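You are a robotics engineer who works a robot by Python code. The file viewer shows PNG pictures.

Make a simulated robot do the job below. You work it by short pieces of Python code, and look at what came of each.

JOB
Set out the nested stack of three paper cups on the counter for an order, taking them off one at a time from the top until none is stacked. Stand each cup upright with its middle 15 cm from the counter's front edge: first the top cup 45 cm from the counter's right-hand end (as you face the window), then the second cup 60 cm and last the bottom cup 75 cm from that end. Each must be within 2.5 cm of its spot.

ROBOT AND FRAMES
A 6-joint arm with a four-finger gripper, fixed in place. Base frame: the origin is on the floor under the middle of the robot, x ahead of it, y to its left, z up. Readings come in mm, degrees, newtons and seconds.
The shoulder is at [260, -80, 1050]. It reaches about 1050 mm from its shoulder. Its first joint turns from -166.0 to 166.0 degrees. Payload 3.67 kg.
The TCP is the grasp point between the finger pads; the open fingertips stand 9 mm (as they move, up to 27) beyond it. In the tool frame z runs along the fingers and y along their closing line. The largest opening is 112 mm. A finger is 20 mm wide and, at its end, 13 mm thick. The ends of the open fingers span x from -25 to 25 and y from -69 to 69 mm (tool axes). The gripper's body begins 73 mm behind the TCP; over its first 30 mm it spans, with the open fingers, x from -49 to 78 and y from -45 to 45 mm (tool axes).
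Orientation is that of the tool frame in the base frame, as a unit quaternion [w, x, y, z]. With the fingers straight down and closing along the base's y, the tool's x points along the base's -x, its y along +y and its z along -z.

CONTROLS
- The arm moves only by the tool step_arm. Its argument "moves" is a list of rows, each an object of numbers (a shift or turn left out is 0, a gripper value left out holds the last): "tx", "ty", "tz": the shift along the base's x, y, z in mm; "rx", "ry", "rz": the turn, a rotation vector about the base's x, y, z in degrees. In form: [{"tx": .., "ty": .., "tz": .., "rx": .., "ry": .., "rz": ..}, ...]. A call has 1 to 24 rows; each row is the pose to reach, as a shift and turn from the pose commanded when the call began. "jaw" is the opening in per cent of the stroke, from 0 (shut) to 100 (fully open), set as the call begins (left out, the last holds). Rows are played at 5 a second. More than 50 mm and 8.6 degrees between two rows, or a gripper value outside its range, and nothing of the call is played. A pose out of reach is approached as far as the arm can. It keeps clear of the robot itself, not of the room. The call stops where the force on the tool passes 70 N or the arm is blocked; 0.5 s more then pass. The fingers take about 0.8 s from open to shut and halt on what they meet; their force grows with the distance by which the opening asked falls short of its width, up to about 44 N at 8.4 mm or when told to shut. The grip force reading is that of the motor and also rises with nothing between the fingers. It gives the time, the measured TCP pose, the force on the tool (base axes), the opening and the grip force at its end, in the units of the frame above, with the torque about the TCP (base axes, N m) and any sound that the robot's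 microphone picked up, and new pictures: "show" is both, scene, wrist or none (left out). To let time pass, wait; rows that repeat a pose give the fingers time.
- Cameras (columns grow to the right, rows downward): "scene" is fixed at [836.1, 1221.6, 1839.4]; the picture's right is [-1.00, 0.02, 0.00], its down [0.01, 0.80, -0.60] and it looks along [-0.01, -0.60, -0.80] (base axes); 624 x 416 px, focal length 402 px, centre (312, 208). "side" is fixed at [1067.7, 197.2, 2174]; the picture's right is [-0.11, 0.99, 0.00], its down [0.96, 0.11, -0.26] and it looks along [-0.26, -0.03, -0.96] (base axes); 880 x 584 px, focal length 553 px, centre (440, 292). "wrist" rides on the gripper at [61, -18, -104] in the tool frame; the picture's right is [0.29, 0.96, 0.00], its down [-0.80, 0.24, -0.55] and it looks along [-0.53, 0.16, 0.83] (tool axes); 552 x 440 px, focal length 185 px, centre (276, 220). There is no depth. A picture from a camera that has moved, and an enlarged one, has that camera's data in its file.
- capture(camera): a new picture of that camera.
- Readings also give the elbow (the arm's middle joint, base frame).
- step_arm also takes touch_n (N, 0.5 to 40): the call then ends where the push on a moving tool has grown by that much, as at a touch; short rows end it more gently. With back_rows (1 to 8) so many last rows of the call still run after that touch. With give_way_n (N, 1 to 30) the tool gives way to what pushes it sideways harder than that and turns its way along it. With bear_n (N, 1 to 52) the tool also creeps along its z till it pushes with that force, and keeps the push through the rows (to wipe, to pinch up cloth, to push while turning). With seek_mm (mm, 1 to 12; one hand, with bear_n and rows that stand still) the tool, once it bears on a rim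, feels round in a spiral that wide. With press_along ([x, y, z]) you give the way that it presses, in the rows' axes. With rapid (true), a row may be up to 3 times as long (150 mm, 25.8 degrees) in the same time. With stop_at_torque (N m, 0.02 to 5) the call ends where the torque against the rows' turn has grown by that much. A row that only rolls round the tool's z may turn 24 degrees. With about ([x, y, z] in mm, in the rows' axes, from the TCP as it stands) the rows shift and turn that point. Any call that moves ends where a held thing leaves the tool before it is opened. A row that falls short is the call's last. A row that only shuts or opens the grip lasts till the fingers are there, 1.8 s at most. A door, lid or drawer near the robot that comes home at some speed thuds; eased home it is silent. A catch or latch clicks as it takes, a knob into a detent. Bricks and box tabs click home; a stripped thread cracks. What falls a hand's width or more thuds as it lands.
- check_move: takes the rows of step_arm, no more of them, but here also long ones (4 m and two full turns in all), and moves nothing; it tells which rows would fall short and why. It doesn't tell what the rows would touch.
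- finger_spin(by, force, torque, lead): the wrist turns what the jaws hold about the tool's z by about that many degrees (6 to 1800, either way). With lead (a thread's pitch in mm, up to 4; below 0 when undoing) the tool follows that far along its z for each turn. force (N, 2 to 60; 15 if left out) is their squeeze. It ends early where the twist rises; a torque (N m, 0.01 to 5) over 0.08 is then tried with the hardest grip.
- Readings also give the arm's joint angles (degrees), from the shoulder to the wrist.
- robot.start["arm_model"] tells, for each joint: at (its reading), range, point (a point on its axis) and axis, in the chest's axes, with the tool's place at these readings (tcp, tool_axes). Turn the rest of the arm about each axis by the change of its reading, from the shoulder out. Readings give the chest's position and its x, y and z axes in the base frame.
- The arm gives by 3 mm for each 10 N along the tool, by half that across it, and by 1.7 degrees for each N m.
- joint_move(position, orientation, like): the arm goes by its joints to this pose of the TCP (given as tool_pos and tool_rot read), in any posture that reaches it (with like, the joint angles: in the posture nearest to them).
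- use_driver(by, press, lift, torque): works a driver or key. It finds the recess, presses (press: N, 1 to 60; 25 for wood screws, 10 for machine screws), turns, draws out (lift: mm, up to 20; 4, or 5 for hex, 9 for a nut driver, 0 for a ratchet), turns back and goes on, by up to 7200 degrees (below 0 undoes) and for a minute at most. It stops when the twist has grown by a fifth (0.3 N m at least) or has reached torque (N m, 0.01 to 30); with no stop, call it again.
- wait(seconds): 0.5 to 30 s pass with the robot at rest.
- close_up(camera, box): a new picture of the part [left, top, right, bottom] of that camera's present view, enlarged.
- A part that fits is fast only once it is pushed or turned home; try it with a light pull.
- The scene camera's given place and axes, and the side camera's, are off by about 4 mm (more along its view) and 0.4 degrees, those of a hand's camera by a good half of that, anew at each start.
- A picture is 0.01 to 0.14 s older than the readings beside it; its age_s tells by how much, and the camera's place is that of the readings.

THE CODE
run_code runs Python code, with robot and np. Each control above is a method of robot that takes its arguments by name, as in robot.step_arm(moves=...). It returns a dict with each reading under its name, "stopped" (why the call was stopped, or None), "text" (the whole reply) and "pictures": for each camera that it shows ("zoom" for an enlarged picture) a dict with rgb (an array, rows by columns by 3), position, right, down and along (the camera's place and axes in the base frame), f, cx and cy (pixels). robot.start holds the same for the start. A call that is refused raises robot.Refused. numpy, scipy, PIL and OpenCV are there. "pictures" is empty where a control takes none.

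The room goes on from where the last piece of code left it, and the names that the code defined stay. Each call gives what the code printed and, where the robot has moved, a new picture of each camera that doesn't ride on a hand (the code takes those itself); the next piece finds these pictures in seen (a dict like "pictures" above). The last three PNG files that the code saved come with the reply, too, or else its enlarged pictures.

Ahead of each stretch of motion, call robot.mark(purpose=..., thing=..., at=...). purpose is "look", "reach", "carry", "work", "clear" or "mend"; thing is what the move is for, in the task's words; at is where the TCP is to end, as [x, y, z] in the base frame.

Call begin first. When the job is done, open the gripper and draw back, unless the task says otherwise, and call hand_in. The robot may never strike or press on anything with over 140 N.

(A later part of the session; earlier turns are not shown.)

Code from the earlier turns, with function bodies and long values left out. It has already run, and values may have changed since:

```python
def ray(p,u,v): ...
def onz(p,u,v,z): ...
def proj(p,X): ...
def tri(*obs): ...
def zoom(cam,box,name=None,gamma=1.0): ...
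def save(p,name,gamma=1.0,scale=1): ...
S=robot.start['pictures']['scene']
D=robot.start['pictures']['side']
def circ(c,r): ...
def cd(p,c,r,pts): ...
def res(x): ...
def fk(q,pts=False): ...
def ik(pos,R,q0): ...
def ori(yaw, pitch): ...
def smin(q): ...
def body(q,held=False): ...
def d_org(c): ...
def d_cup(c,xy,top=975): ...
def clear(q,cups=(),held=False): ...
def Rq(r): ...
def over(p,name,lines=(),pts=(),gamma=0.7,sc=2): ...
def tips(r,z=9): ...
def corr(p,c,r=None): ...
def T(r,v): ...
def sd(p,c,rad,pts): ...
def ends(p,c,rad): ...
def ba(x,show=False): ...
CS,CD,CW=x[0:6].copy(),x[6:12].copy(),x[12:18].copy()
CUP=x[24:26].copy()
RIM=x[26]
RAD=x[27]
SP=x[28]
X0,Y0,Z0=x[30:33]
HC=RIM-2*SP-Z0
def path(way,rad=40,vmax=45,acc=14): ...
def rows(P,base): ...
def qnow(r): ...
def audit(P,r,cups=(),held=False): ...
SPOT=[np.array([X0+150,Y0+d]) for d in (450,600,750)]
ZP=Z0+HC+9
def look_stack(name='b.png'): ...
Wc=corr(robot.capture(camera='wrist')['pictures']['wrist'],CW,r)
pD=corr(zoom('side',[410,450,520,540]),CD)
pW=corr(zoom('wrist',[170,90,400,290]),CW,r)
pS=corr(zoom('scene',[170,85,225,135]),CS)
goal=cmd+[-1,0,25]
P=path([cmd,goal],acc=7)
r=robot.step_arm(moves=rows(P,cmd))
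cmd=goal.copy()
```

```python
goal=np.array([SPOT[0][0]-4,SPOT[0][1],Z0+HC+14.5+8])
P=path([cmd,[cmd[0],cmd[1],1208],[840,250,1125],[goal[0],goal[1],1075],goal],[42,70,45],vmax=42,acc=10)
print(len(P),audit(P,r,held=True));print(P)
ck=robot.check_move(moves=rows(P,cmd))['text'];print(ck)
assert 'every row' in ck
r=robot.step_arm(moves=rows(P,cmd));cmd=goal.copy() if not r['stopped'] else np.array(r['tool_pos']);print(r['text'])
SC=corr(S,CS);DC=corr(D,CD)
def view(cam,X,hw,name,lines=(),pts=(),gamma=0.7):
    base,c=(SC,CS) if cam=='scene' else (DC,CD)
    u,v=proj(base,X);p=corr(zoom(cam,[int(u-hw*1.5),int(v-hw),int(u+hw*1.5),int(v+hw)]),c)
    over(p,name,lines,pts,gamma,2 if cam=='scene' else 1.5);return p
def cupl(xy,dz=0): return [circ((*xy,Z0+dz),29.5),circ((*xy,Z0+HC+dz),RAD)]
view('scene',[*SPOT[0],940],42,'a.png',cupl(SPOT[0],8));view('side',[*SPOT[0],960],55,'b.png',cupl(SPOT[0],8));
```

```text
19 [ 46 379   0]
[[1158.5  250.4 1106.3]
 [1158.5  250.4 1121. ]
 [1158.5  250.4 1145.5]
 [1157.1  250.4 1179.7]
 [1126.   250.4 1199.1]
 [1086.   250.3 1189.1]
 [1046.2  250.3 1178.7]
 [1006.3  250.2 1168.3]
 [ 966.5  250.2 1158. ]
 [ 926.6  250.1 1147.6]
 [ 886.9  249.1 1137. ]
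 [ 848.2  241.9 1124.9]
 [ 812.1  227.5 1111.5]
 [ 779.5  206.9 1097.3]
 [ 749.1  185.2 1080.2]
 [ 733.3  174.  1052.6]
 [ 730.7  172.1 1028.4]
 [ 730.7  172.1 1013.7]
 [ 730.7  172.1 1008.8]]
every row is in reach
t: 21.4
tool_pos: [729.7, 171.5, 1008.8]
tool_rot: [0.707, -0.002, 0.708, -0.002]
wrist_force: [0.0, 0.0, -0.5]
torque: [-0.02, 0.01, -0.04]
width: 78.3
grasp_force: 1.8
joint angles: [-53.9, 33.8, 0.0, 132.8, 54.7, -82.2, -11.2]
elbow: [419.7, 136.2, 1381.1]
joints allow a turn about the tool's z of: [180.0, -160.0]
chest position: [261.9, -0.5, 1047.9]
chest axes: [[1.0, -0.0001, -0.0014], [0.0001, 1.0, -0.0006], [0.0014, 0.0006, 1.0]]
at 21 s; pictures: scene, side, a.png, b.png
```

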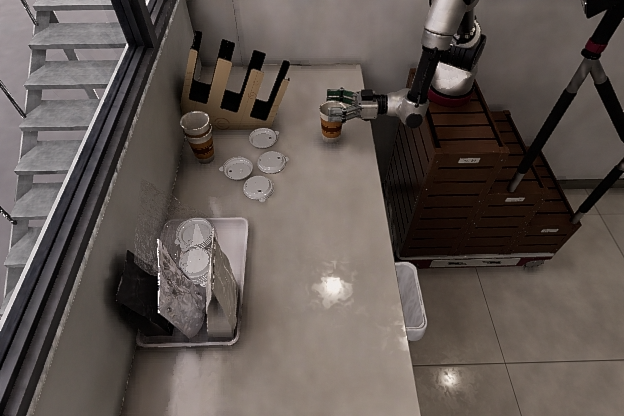

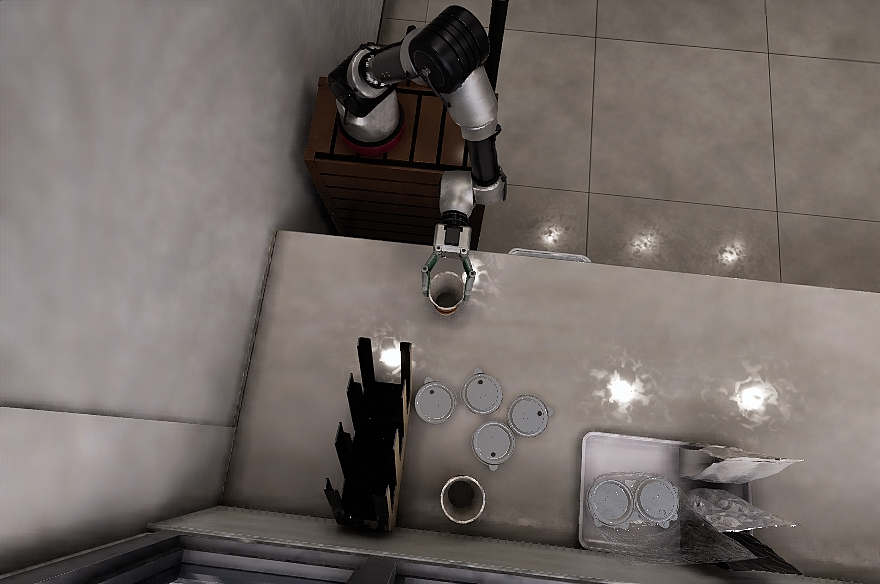

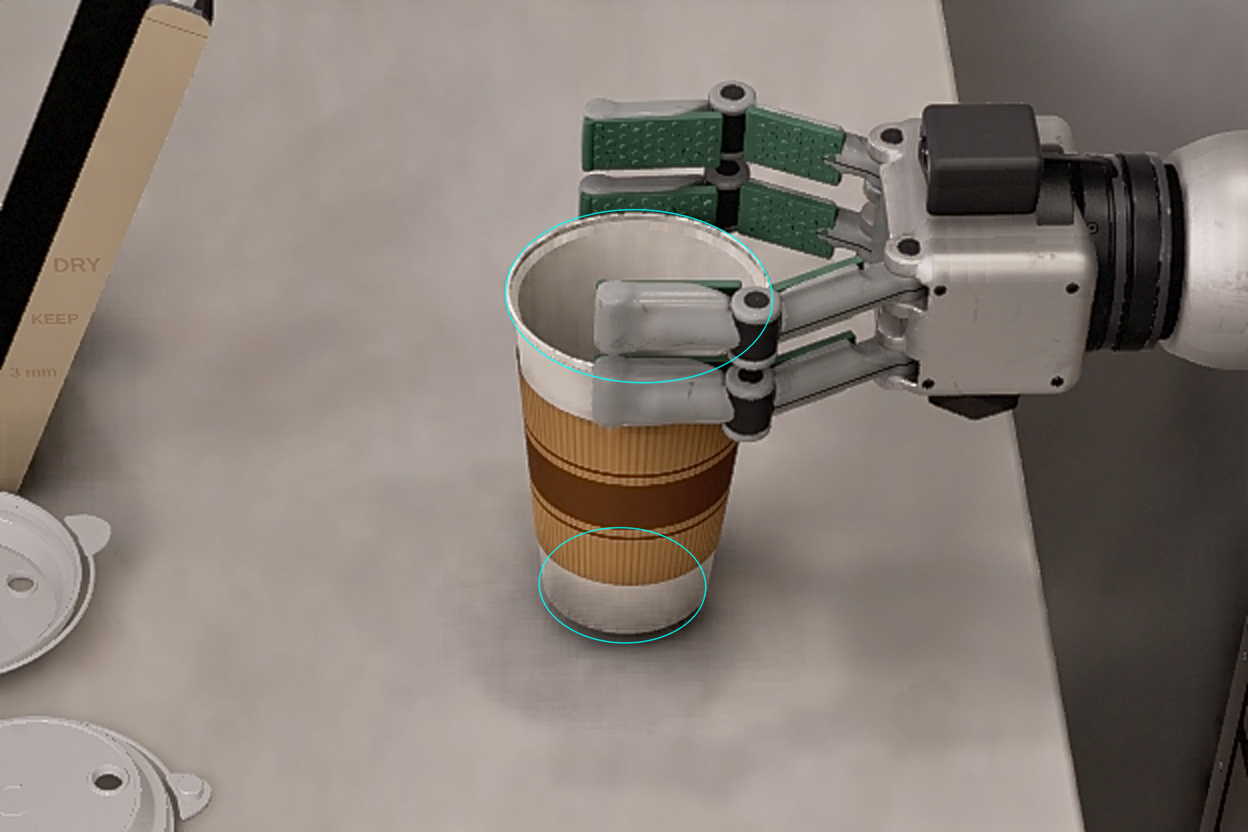

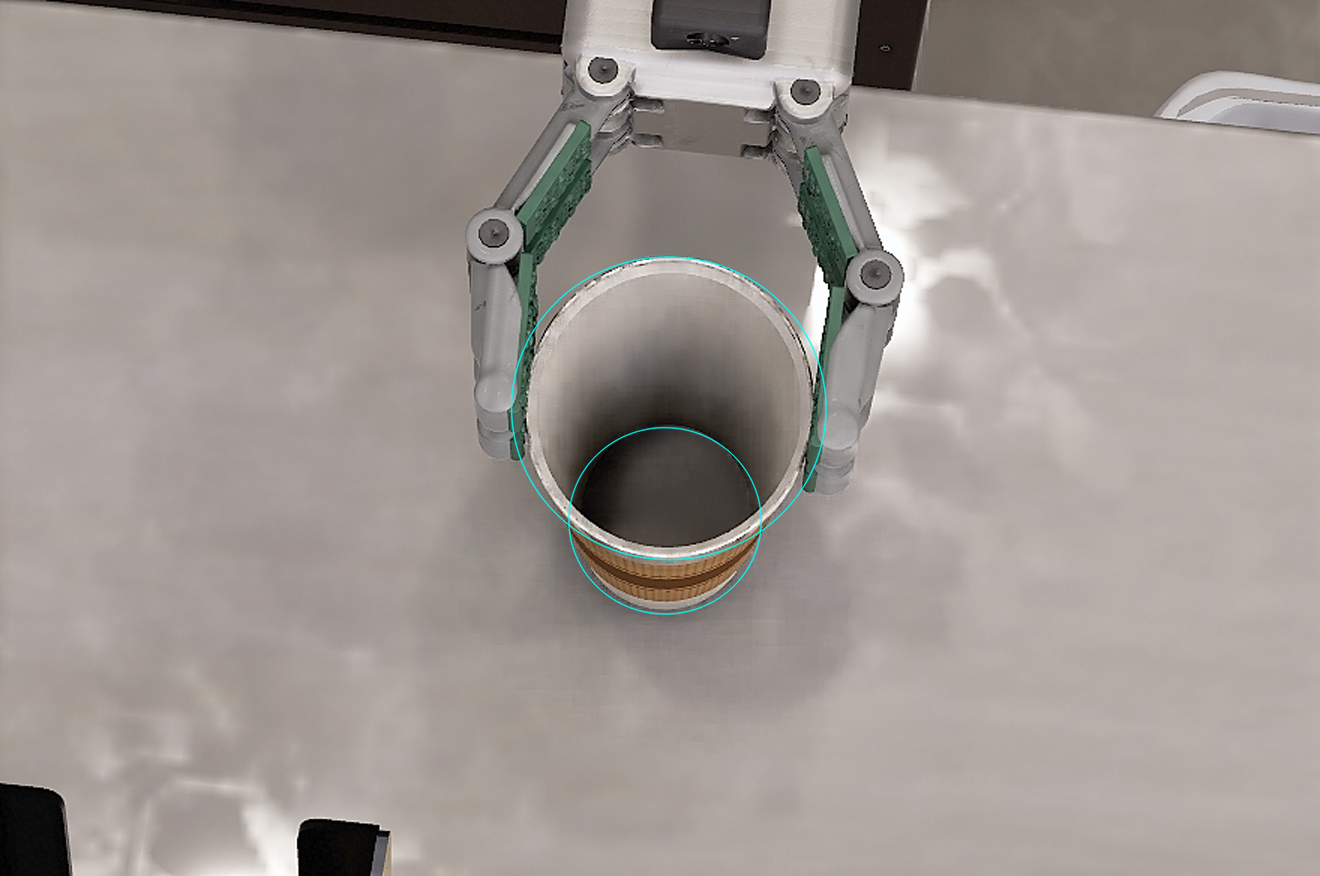

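```python
goal=cmd+[0,0,-12]
r=robot.step_arm(moves=[{'tz':-4},{'tz':-7.5},{'tz':-10},{'tz':-12}],touch_n=2);cmd=goal.copy() if not r['stopped'] else np.array(r['tool_pos']);print(r['text'])
view('scene',[*SPOT[0],930],35,'a.png',cupl(SPOT[0]))
CUP2=CUP+[3,0]
pD=view('side',[*CUP2,RIM-SP],45,'b.png',[circ((*CUP2,RIM-SP),RAD)])
pS=view('scene',[*CUP2,950],36,'c.png',[circ((*CUP2,RIM-SP),RAD)]+cupl(CUP2))
```

```text
t: 22.8
tool_pos: [730.7, 171.9, 1000.1]
tool_rot: [0.707, 0.0, 0.708, -0.003]
wrist_force: [0.1, 0.0, -0.5]
torque: [-0.03, 0.03, -0.03]
width: 78.3
grasp_force: 1.9
joint angles: [-53.9, 35.2, 0.0, 132.7, 54.6, -82.9, -10.1]
elbow: [419.7, 145.3, 1377.0]
joints allow a turn about the tool's z of: [180.0, -160.0]
chest position: [261.9, -0.5, 1047.9]
chest axes: [[1.0, 0.0, -0.0014], [0.0, 1.0, -0.0006], [0.0014, 0.0006, 1.0]]
stopped in row 4: the force on the tool changed by as much as was asked; the commanded pose now lies on the row's line, as far along as the tool got
at 23 s; pictures: scene, side, a.png, b.png, c.png
```

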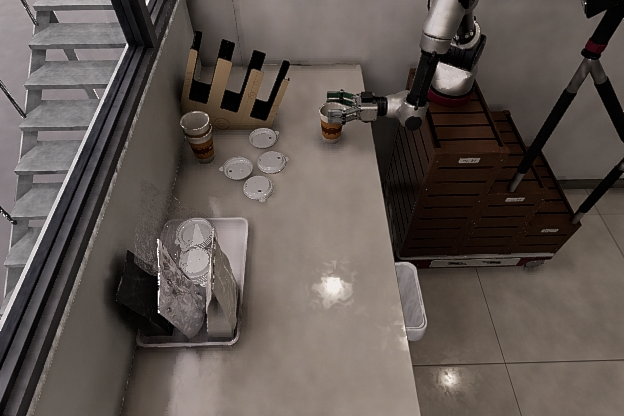

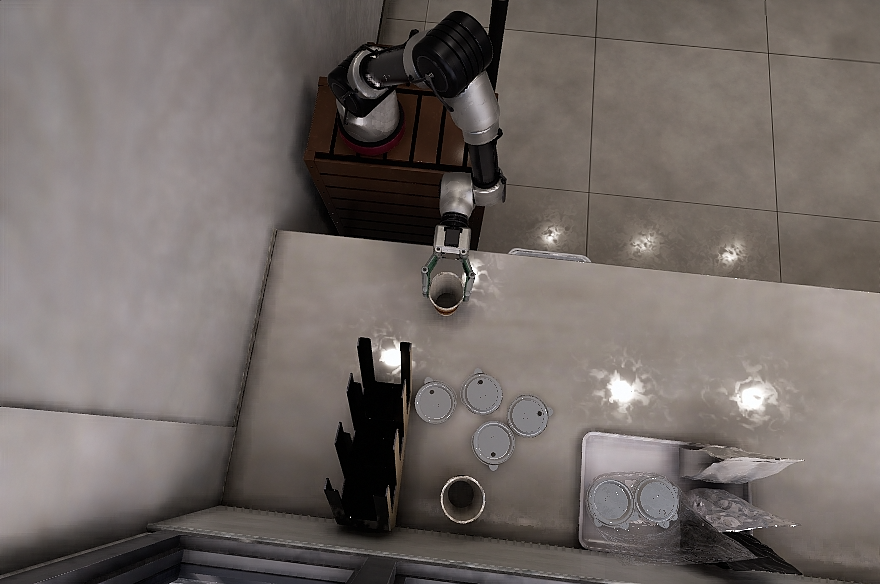

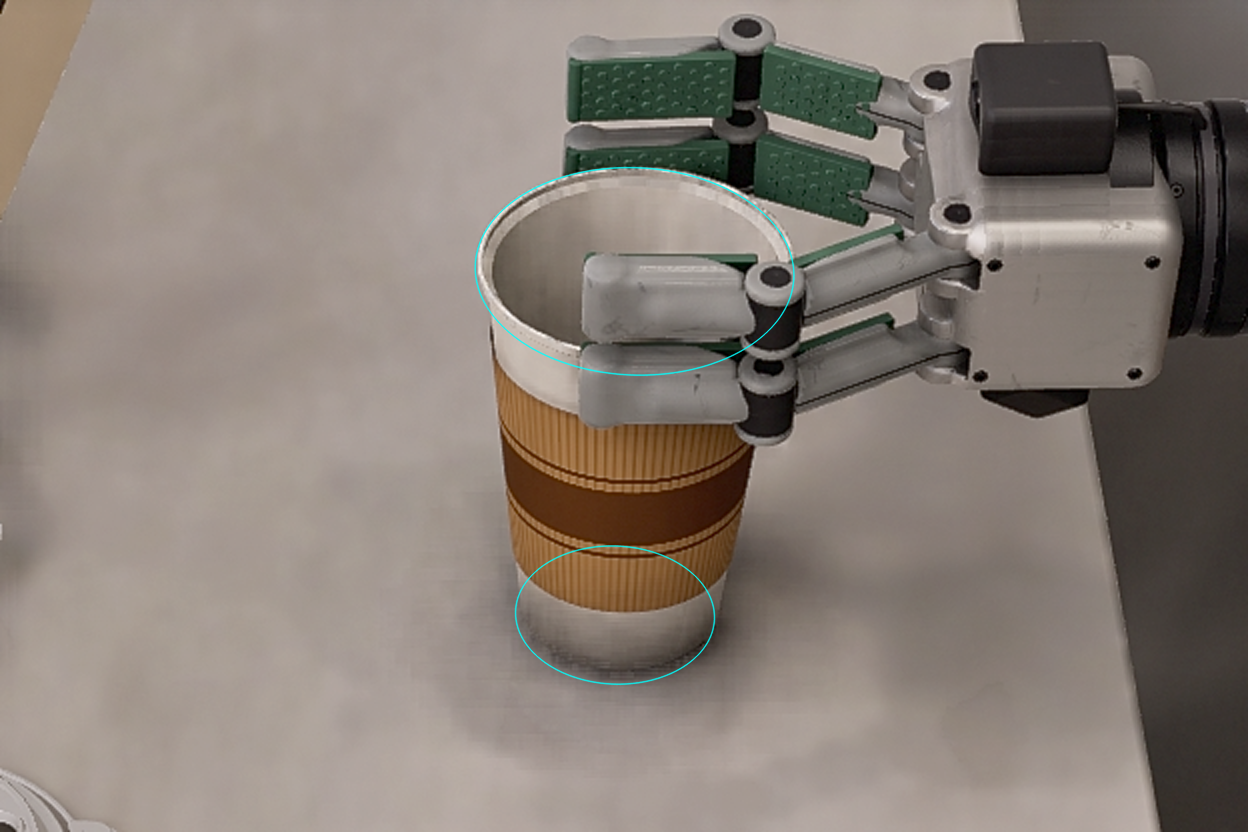

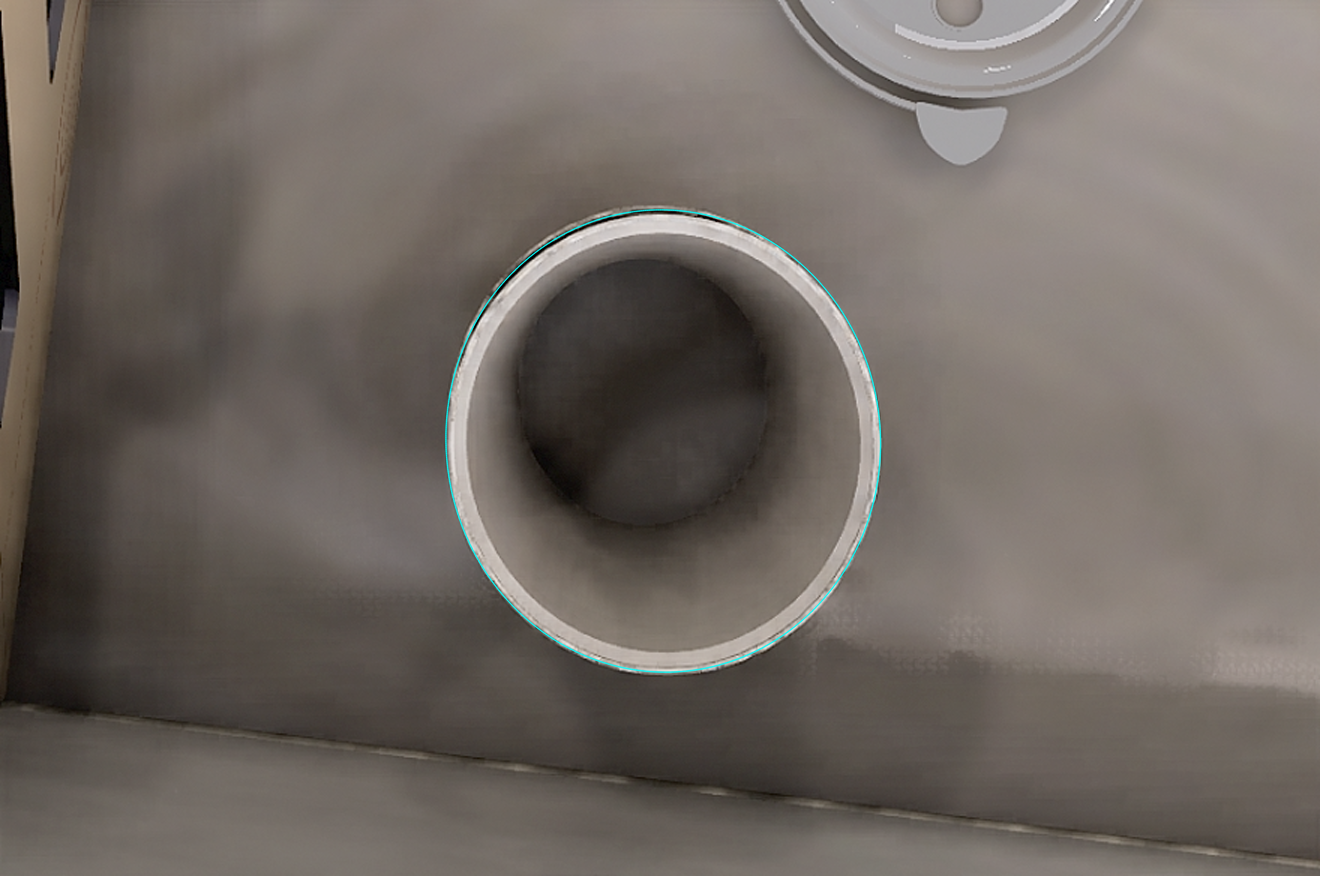

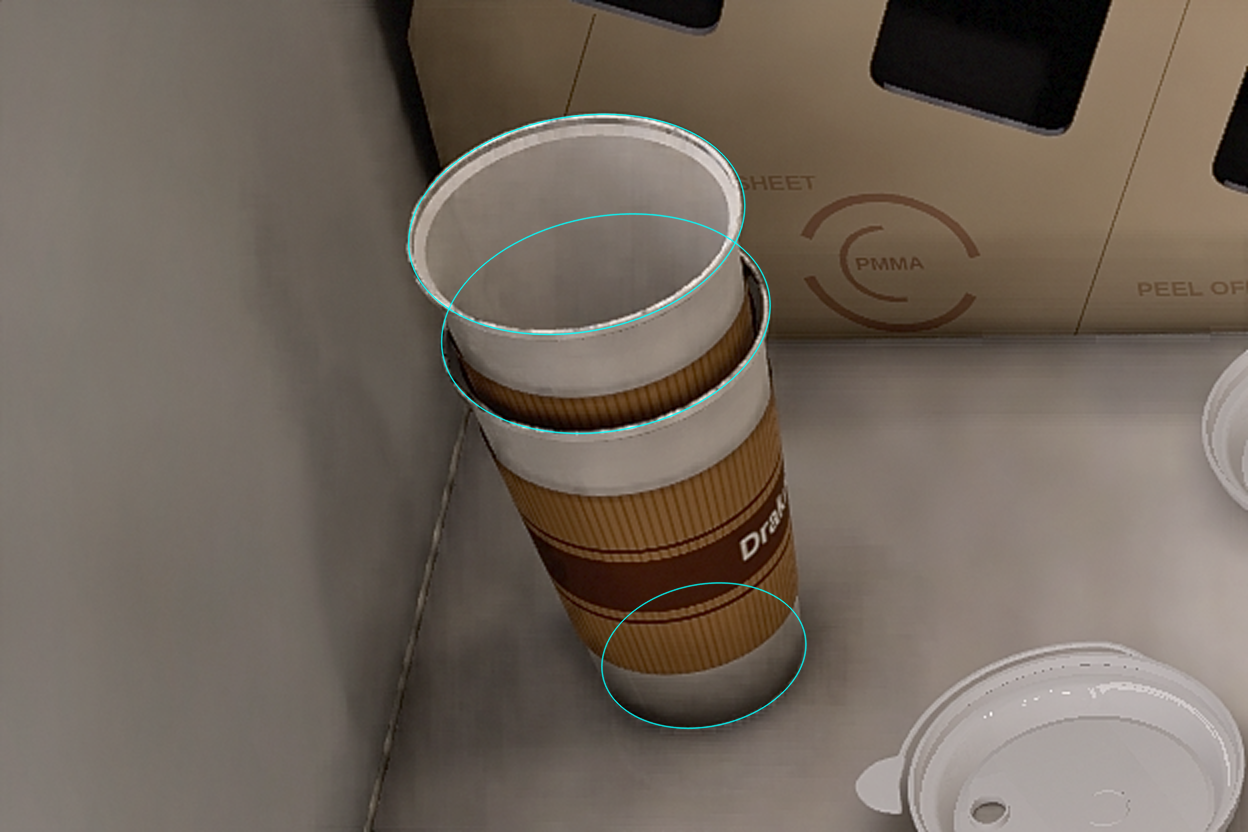

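```python
def go(P,**k):
    global cmd,r
    ck=robot.check_move(moves=rows(P,cmd))['text'];assert 'every row' in ck,ck
    r=robot.step_arm(moves=rows(P,cmd),**k)
    cmd=np.array(P[-1],float) if not r['stopped'] else np.array(r['tool_pos'])
    print(r['t'],r['tool_pos'],r['wrist_force'],r['width'],r['grasp_force'],r['stopped'],[l for l in r['text'].split('\n') if 'sound' in l or 'hear' in l])
def d_cup(c,xy,top=987): return np.hypot(max(0,np.hypot(c[0]-xy[0],c[1]-xy[1])-45),max(0,c[2]-top))
CUP2=np.array([1162.7,250.5]);G2=np.r_[CUP2,RIM-SP+8]
P=path([cmd,[cmd[0],cmd[1],1095],[800,250,1105],[1040,251,1095],G2+[0,.5,0]],[50,45,70])
print(len(P),audit(P[3:],r,[SPOT[0]]))
robot.mark(purpose='clear',thing='top cup',at=[cmd[0],cmd[1],cmd[2]])
r=robot.step_arm(moves=[{}],jaw=100);print(r['width'])
a=audit(P[3:],r,[SPOT[0]]);assert a[0]>25 and a[2]>12 and r['width']>105,a
robot.mark(purpose='reach',thing='second cup',at=G2.tolist())
go(P)
view('scene',[*SPOT[0],930],35,'a.png',cupl(SPOT[0]))
view('side',[*CUP2,RIM-SP],45,'b.png',[circ((*CUP2,RIM-SP),RAD)])
view('scene',[*CUP2,970],42,'c.png',[circ((*CUP2,RIM-SP),RAD)]+cupl(CUP2));
```

```text
16 [ 46 394  35   0]
111.8
27.1 [1162.0, 250.7, 1027.9] [-0.6, 0.8, 0.2] 111.8 0.1 None []
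at 27 s; pictures: scene, side, a.png, b.png, c.png
```

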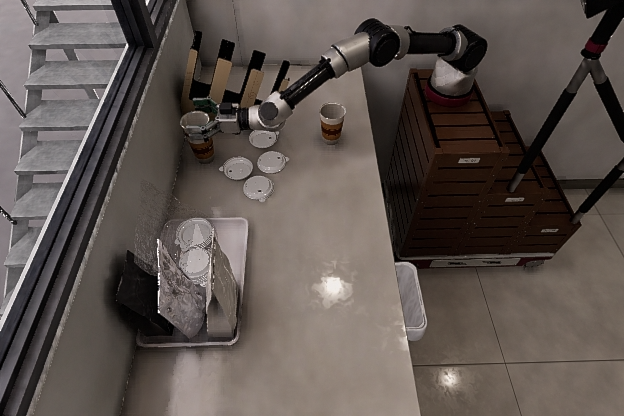

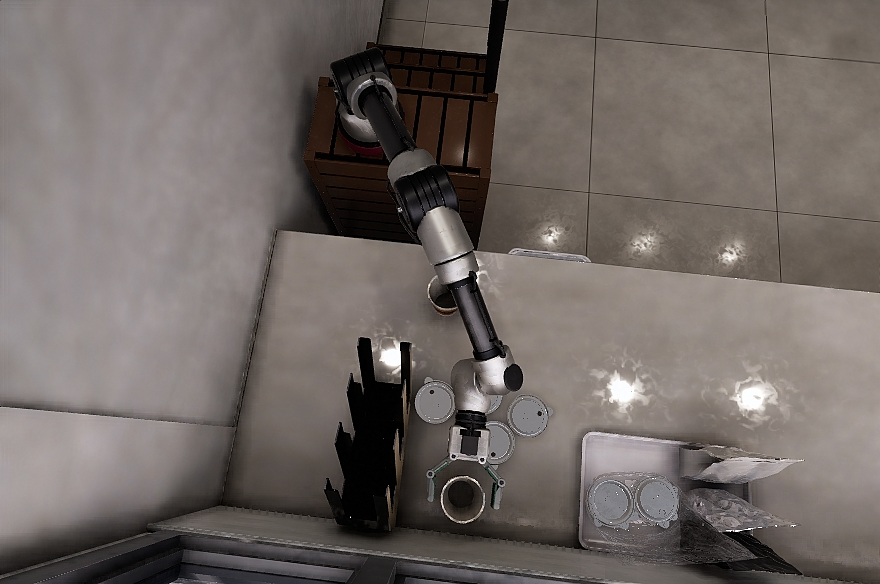

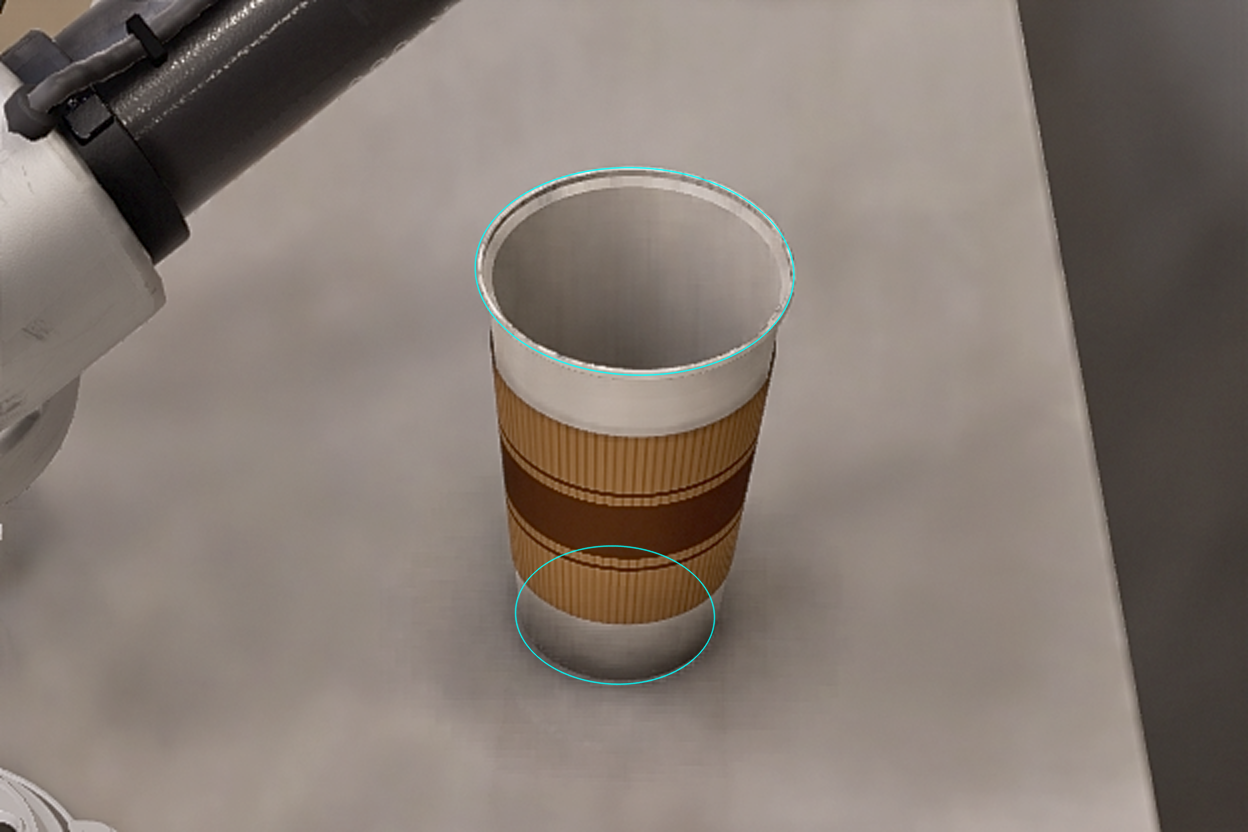

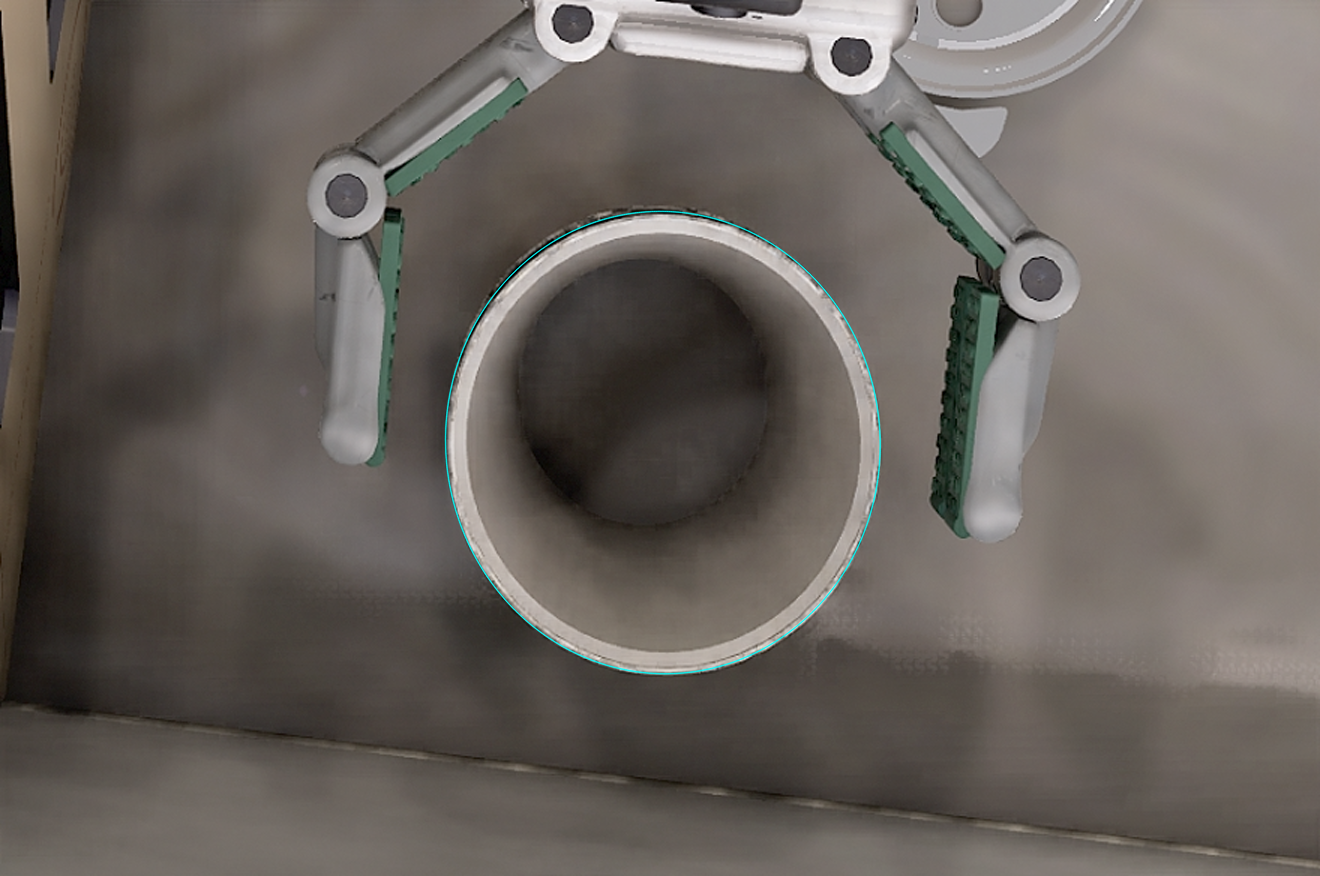

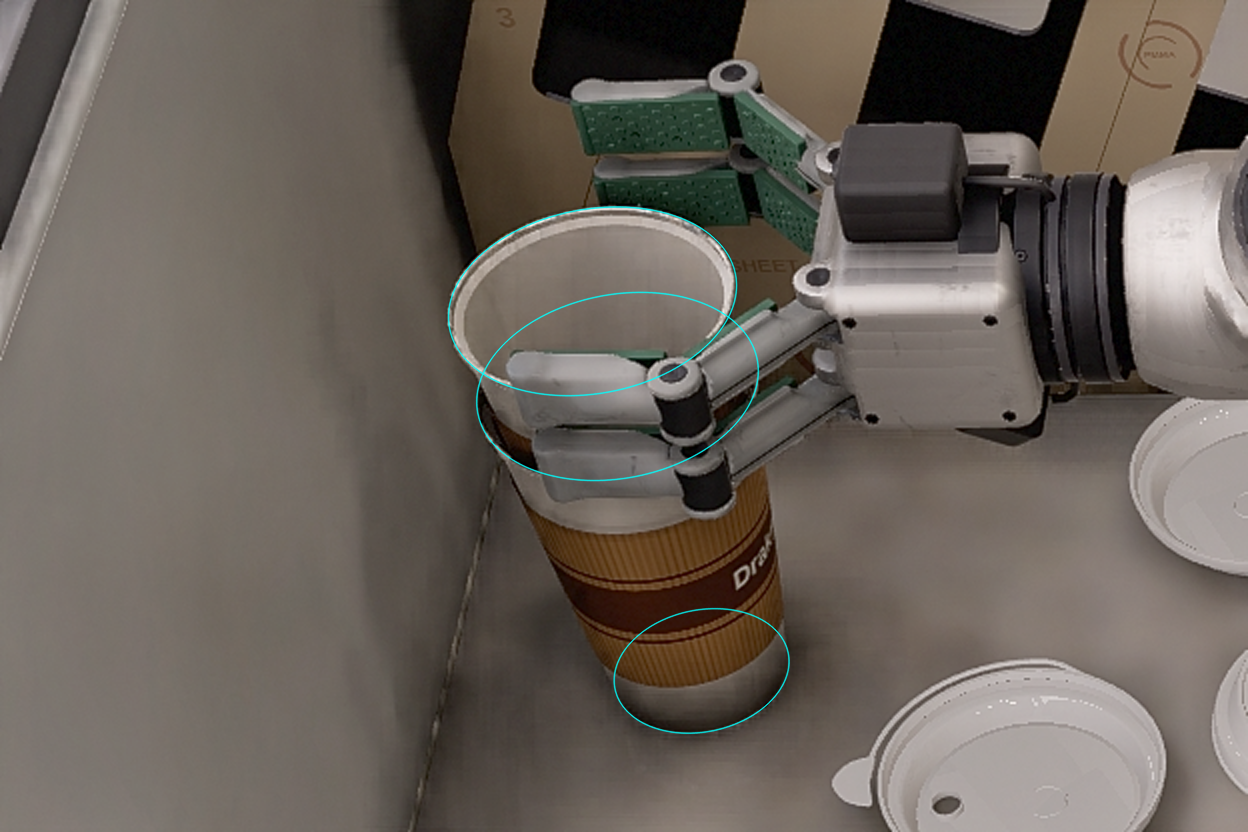

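```python
r=robot.step_arm(moves=[{}],jaw=70);print(r['t'],r['width'],r['grasp_force'])
robot.mark(purpose='carry',thing='second cup',at=[*SPOT[1],ZP])
go(path([cmd,cmd+[0,0,12]],acc=3))
view('side',[*CUP2,RIM-SP],45,'b.png',[circ((*CUP2,RIM-SP+12),RAD)])
view('scene',[*CUP2,960],40,'c.png',[circ((*CUP2,RIM-SP+12),RAD)]+cupl(CUP2));
```

```text
28.1 79.3 5.6
29.3 [1163.1, 250.3, 1040.2] [0.2, -0.4, -0.2] 78.0 0.2 None []
at 29 s; pictures: scene, side, b.png, c.png
```

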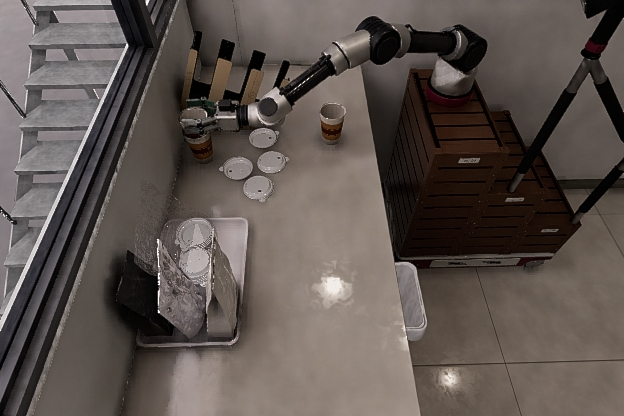

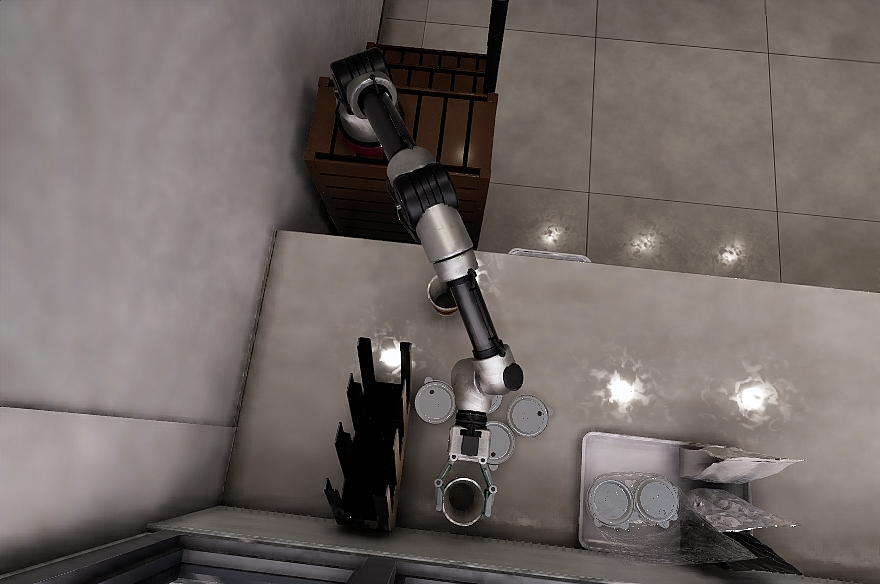

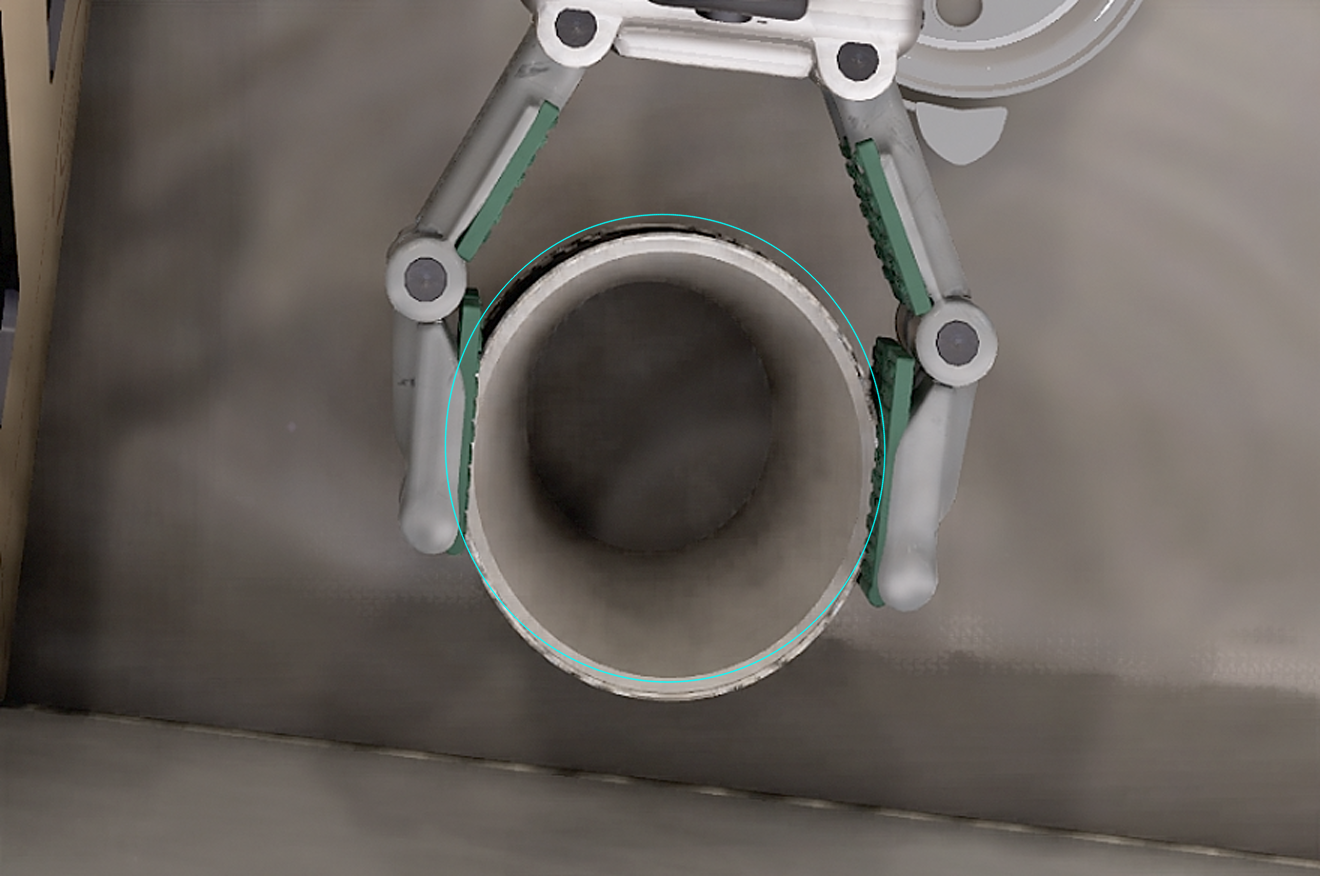

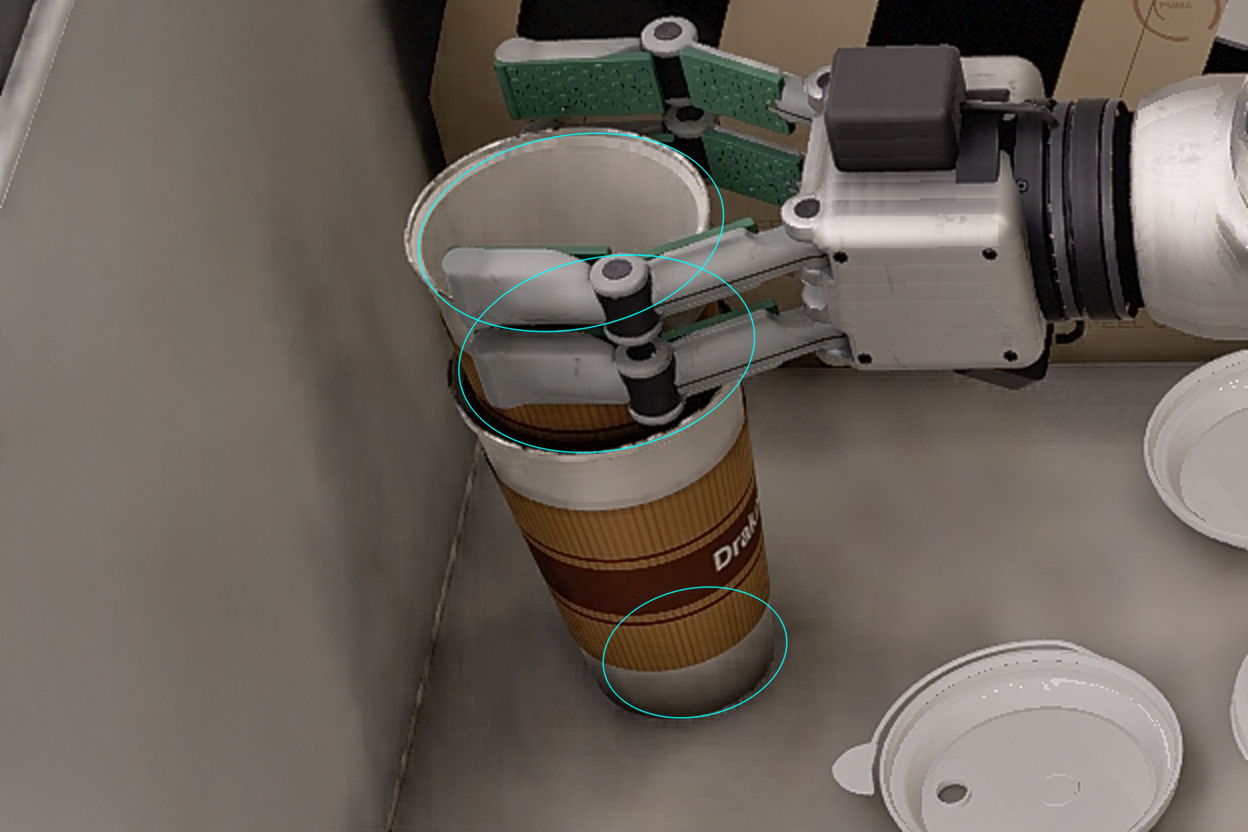

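```python
goal=np.array([SPOT[1][0]-3.5,SPOT[1][1],Z0+HC+6.5+7])
P=path([cmd,[cmd[0],cmd[1],1162],[goal[0],goal[1],1085],goal],[42,65],vmax=42,acc=10)
a=audit(P,r,[SPOT[0]],held=True);print(len(P),a);assert a[2]>15
go(P)
if not r['stopped']:
    go([cmd+[0,0,-d] for d in (3.5,6.5,9,11)],touch_n=2)
view('scene',[*SPOT[1],930],38,'a.png',cupl(SPOT[1]))
CUP3=CUP2+[3.3,0.5]
view('side',[*CUP3,Z0+HC],45,'b.png',cupl(CUP3))
view('scene',[*CUP3,930],34,'c.png',cupl(CUP3));
```

```text
19 [ 46 404  31   0]
33.5 [732.0, 323.2, 999.2] [0.7, -0.1, 0.1] 78.0 0.3 None []
34.6 [732.1, 323.2, 988.9] [0.1, 0.1, -0.7] 78.0 0.8 None []
at 35 s; pictures: scene, side, a.png, b.png, c.png
```

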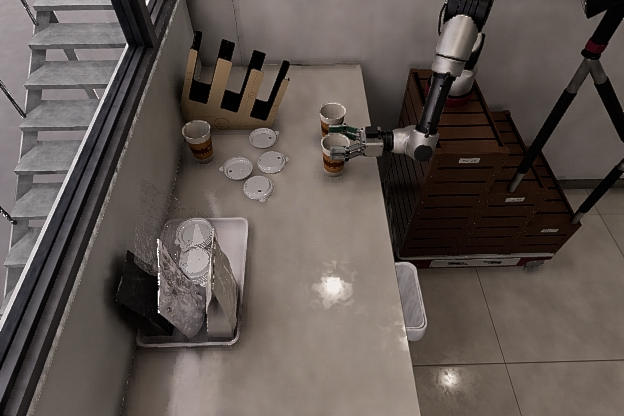

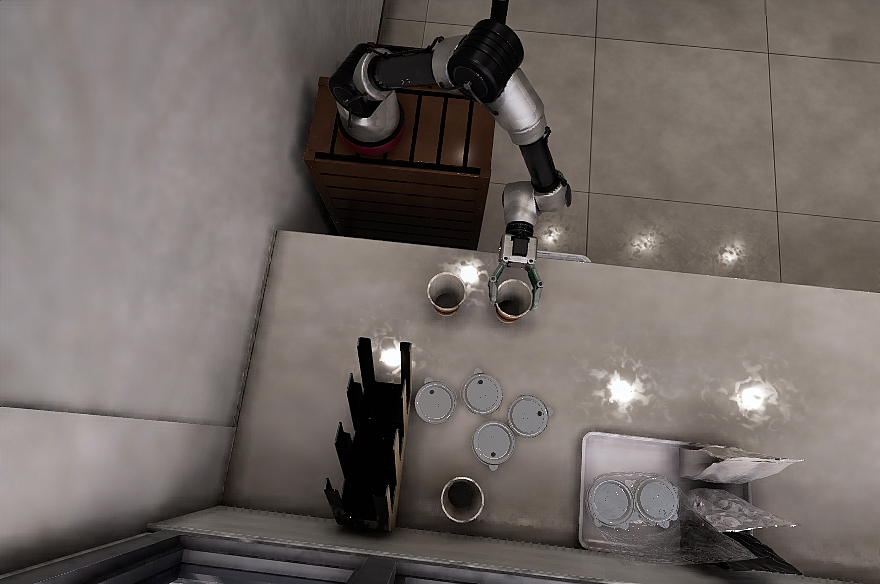

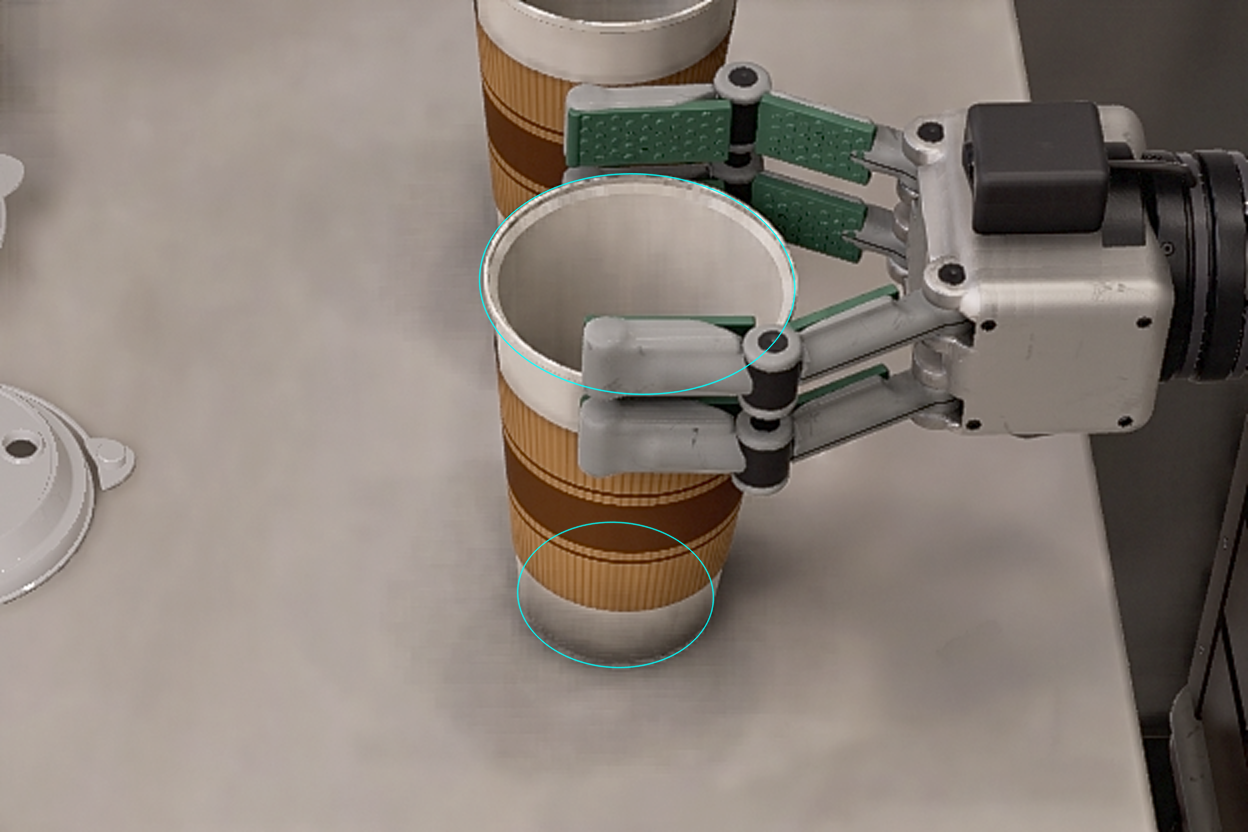

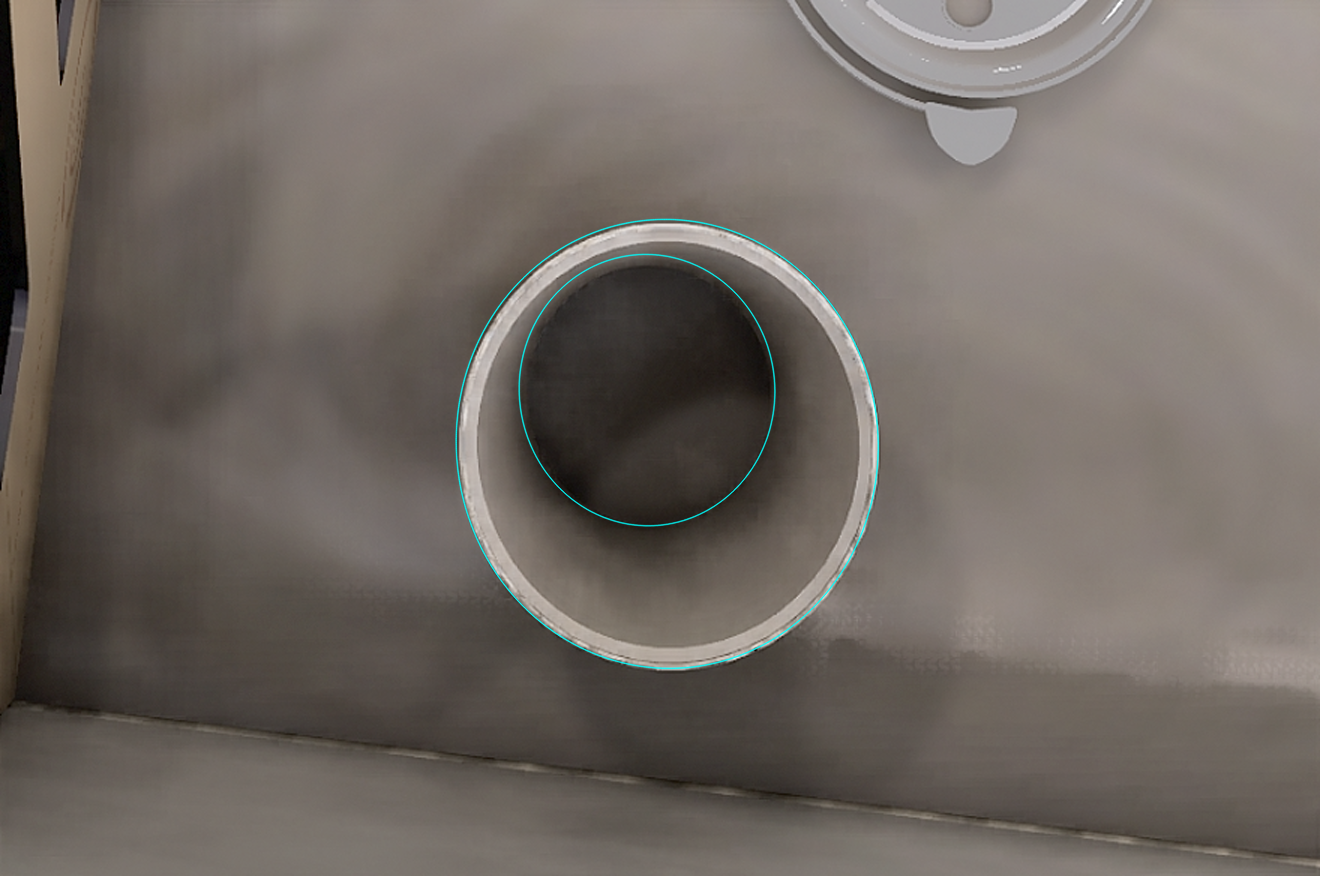

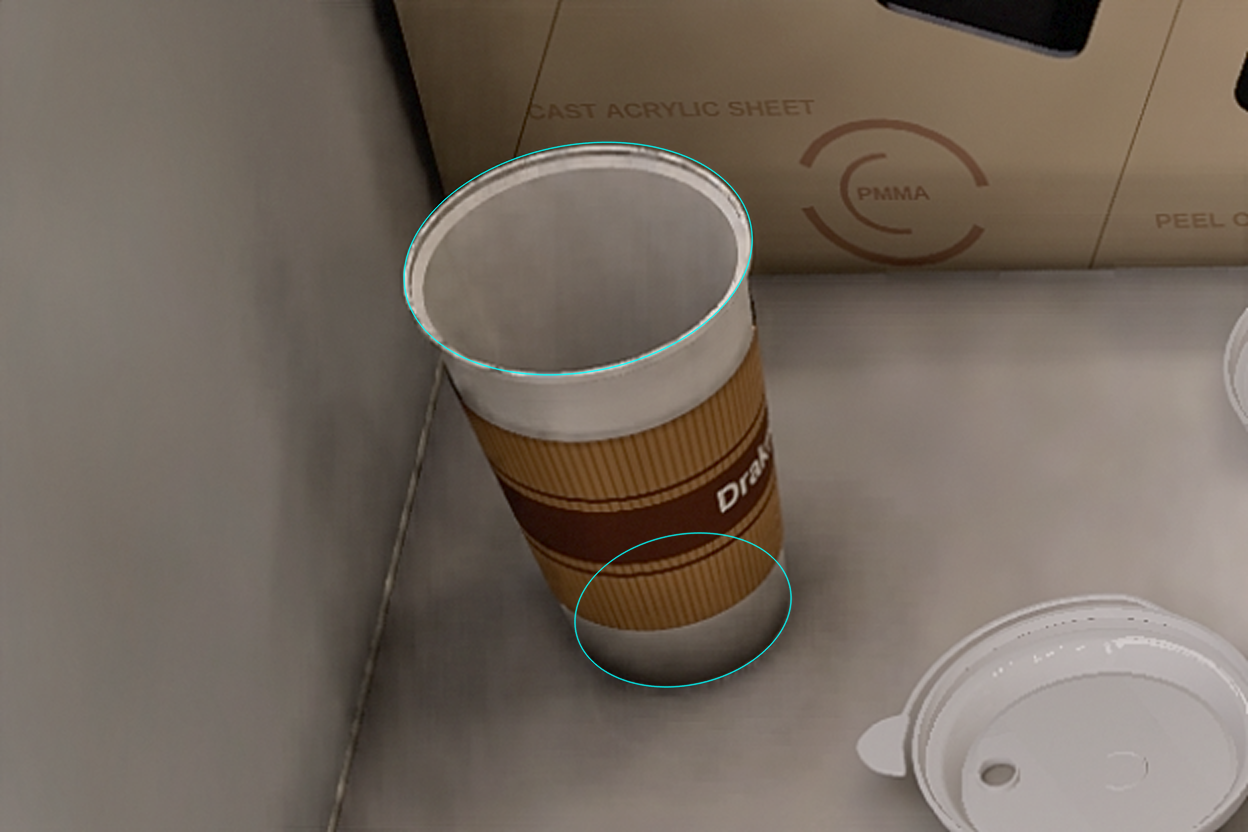

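```python
G3=np.r_[CUP3+[0.5,0.3],Z0+HC+8]
P=path([cmd,[cmd[0],cmd[1],1108],[1085,251.5,1092],G3],[45,60])
a=audit(P[3:],r,SPOT[:2]);print(len(P),a);assert a[0]>25 and min(a[2:4])>15,a
robot.mark(purpose='clear',thing='second cup',at=cmd.tolist())
r=robot.step_arm(moves=[{}],jaw=100);print(r['width']);assert r['width']>105
robot.mark(purpose='reach',thing='bottom cup',at=G3.tolist())
go(P)
view('scene',[*(SPOT[0]+SPOT[1])/2,930],50,'a.png',cupl(SPOT[0])+cupl(SPOT[1]))
view('side',[*CUP3,Z0+HC],45,'b.png',cupl(CUP3));
```

```text
17 [ 46 425  50  35   0]
112.0
39.1 [1167.4, 251.7, 993.8] [0.7, -0.3, 0.0] 112.0 0.1 None []
at 39 s; pictures: scene, side, a.png, b.png
```

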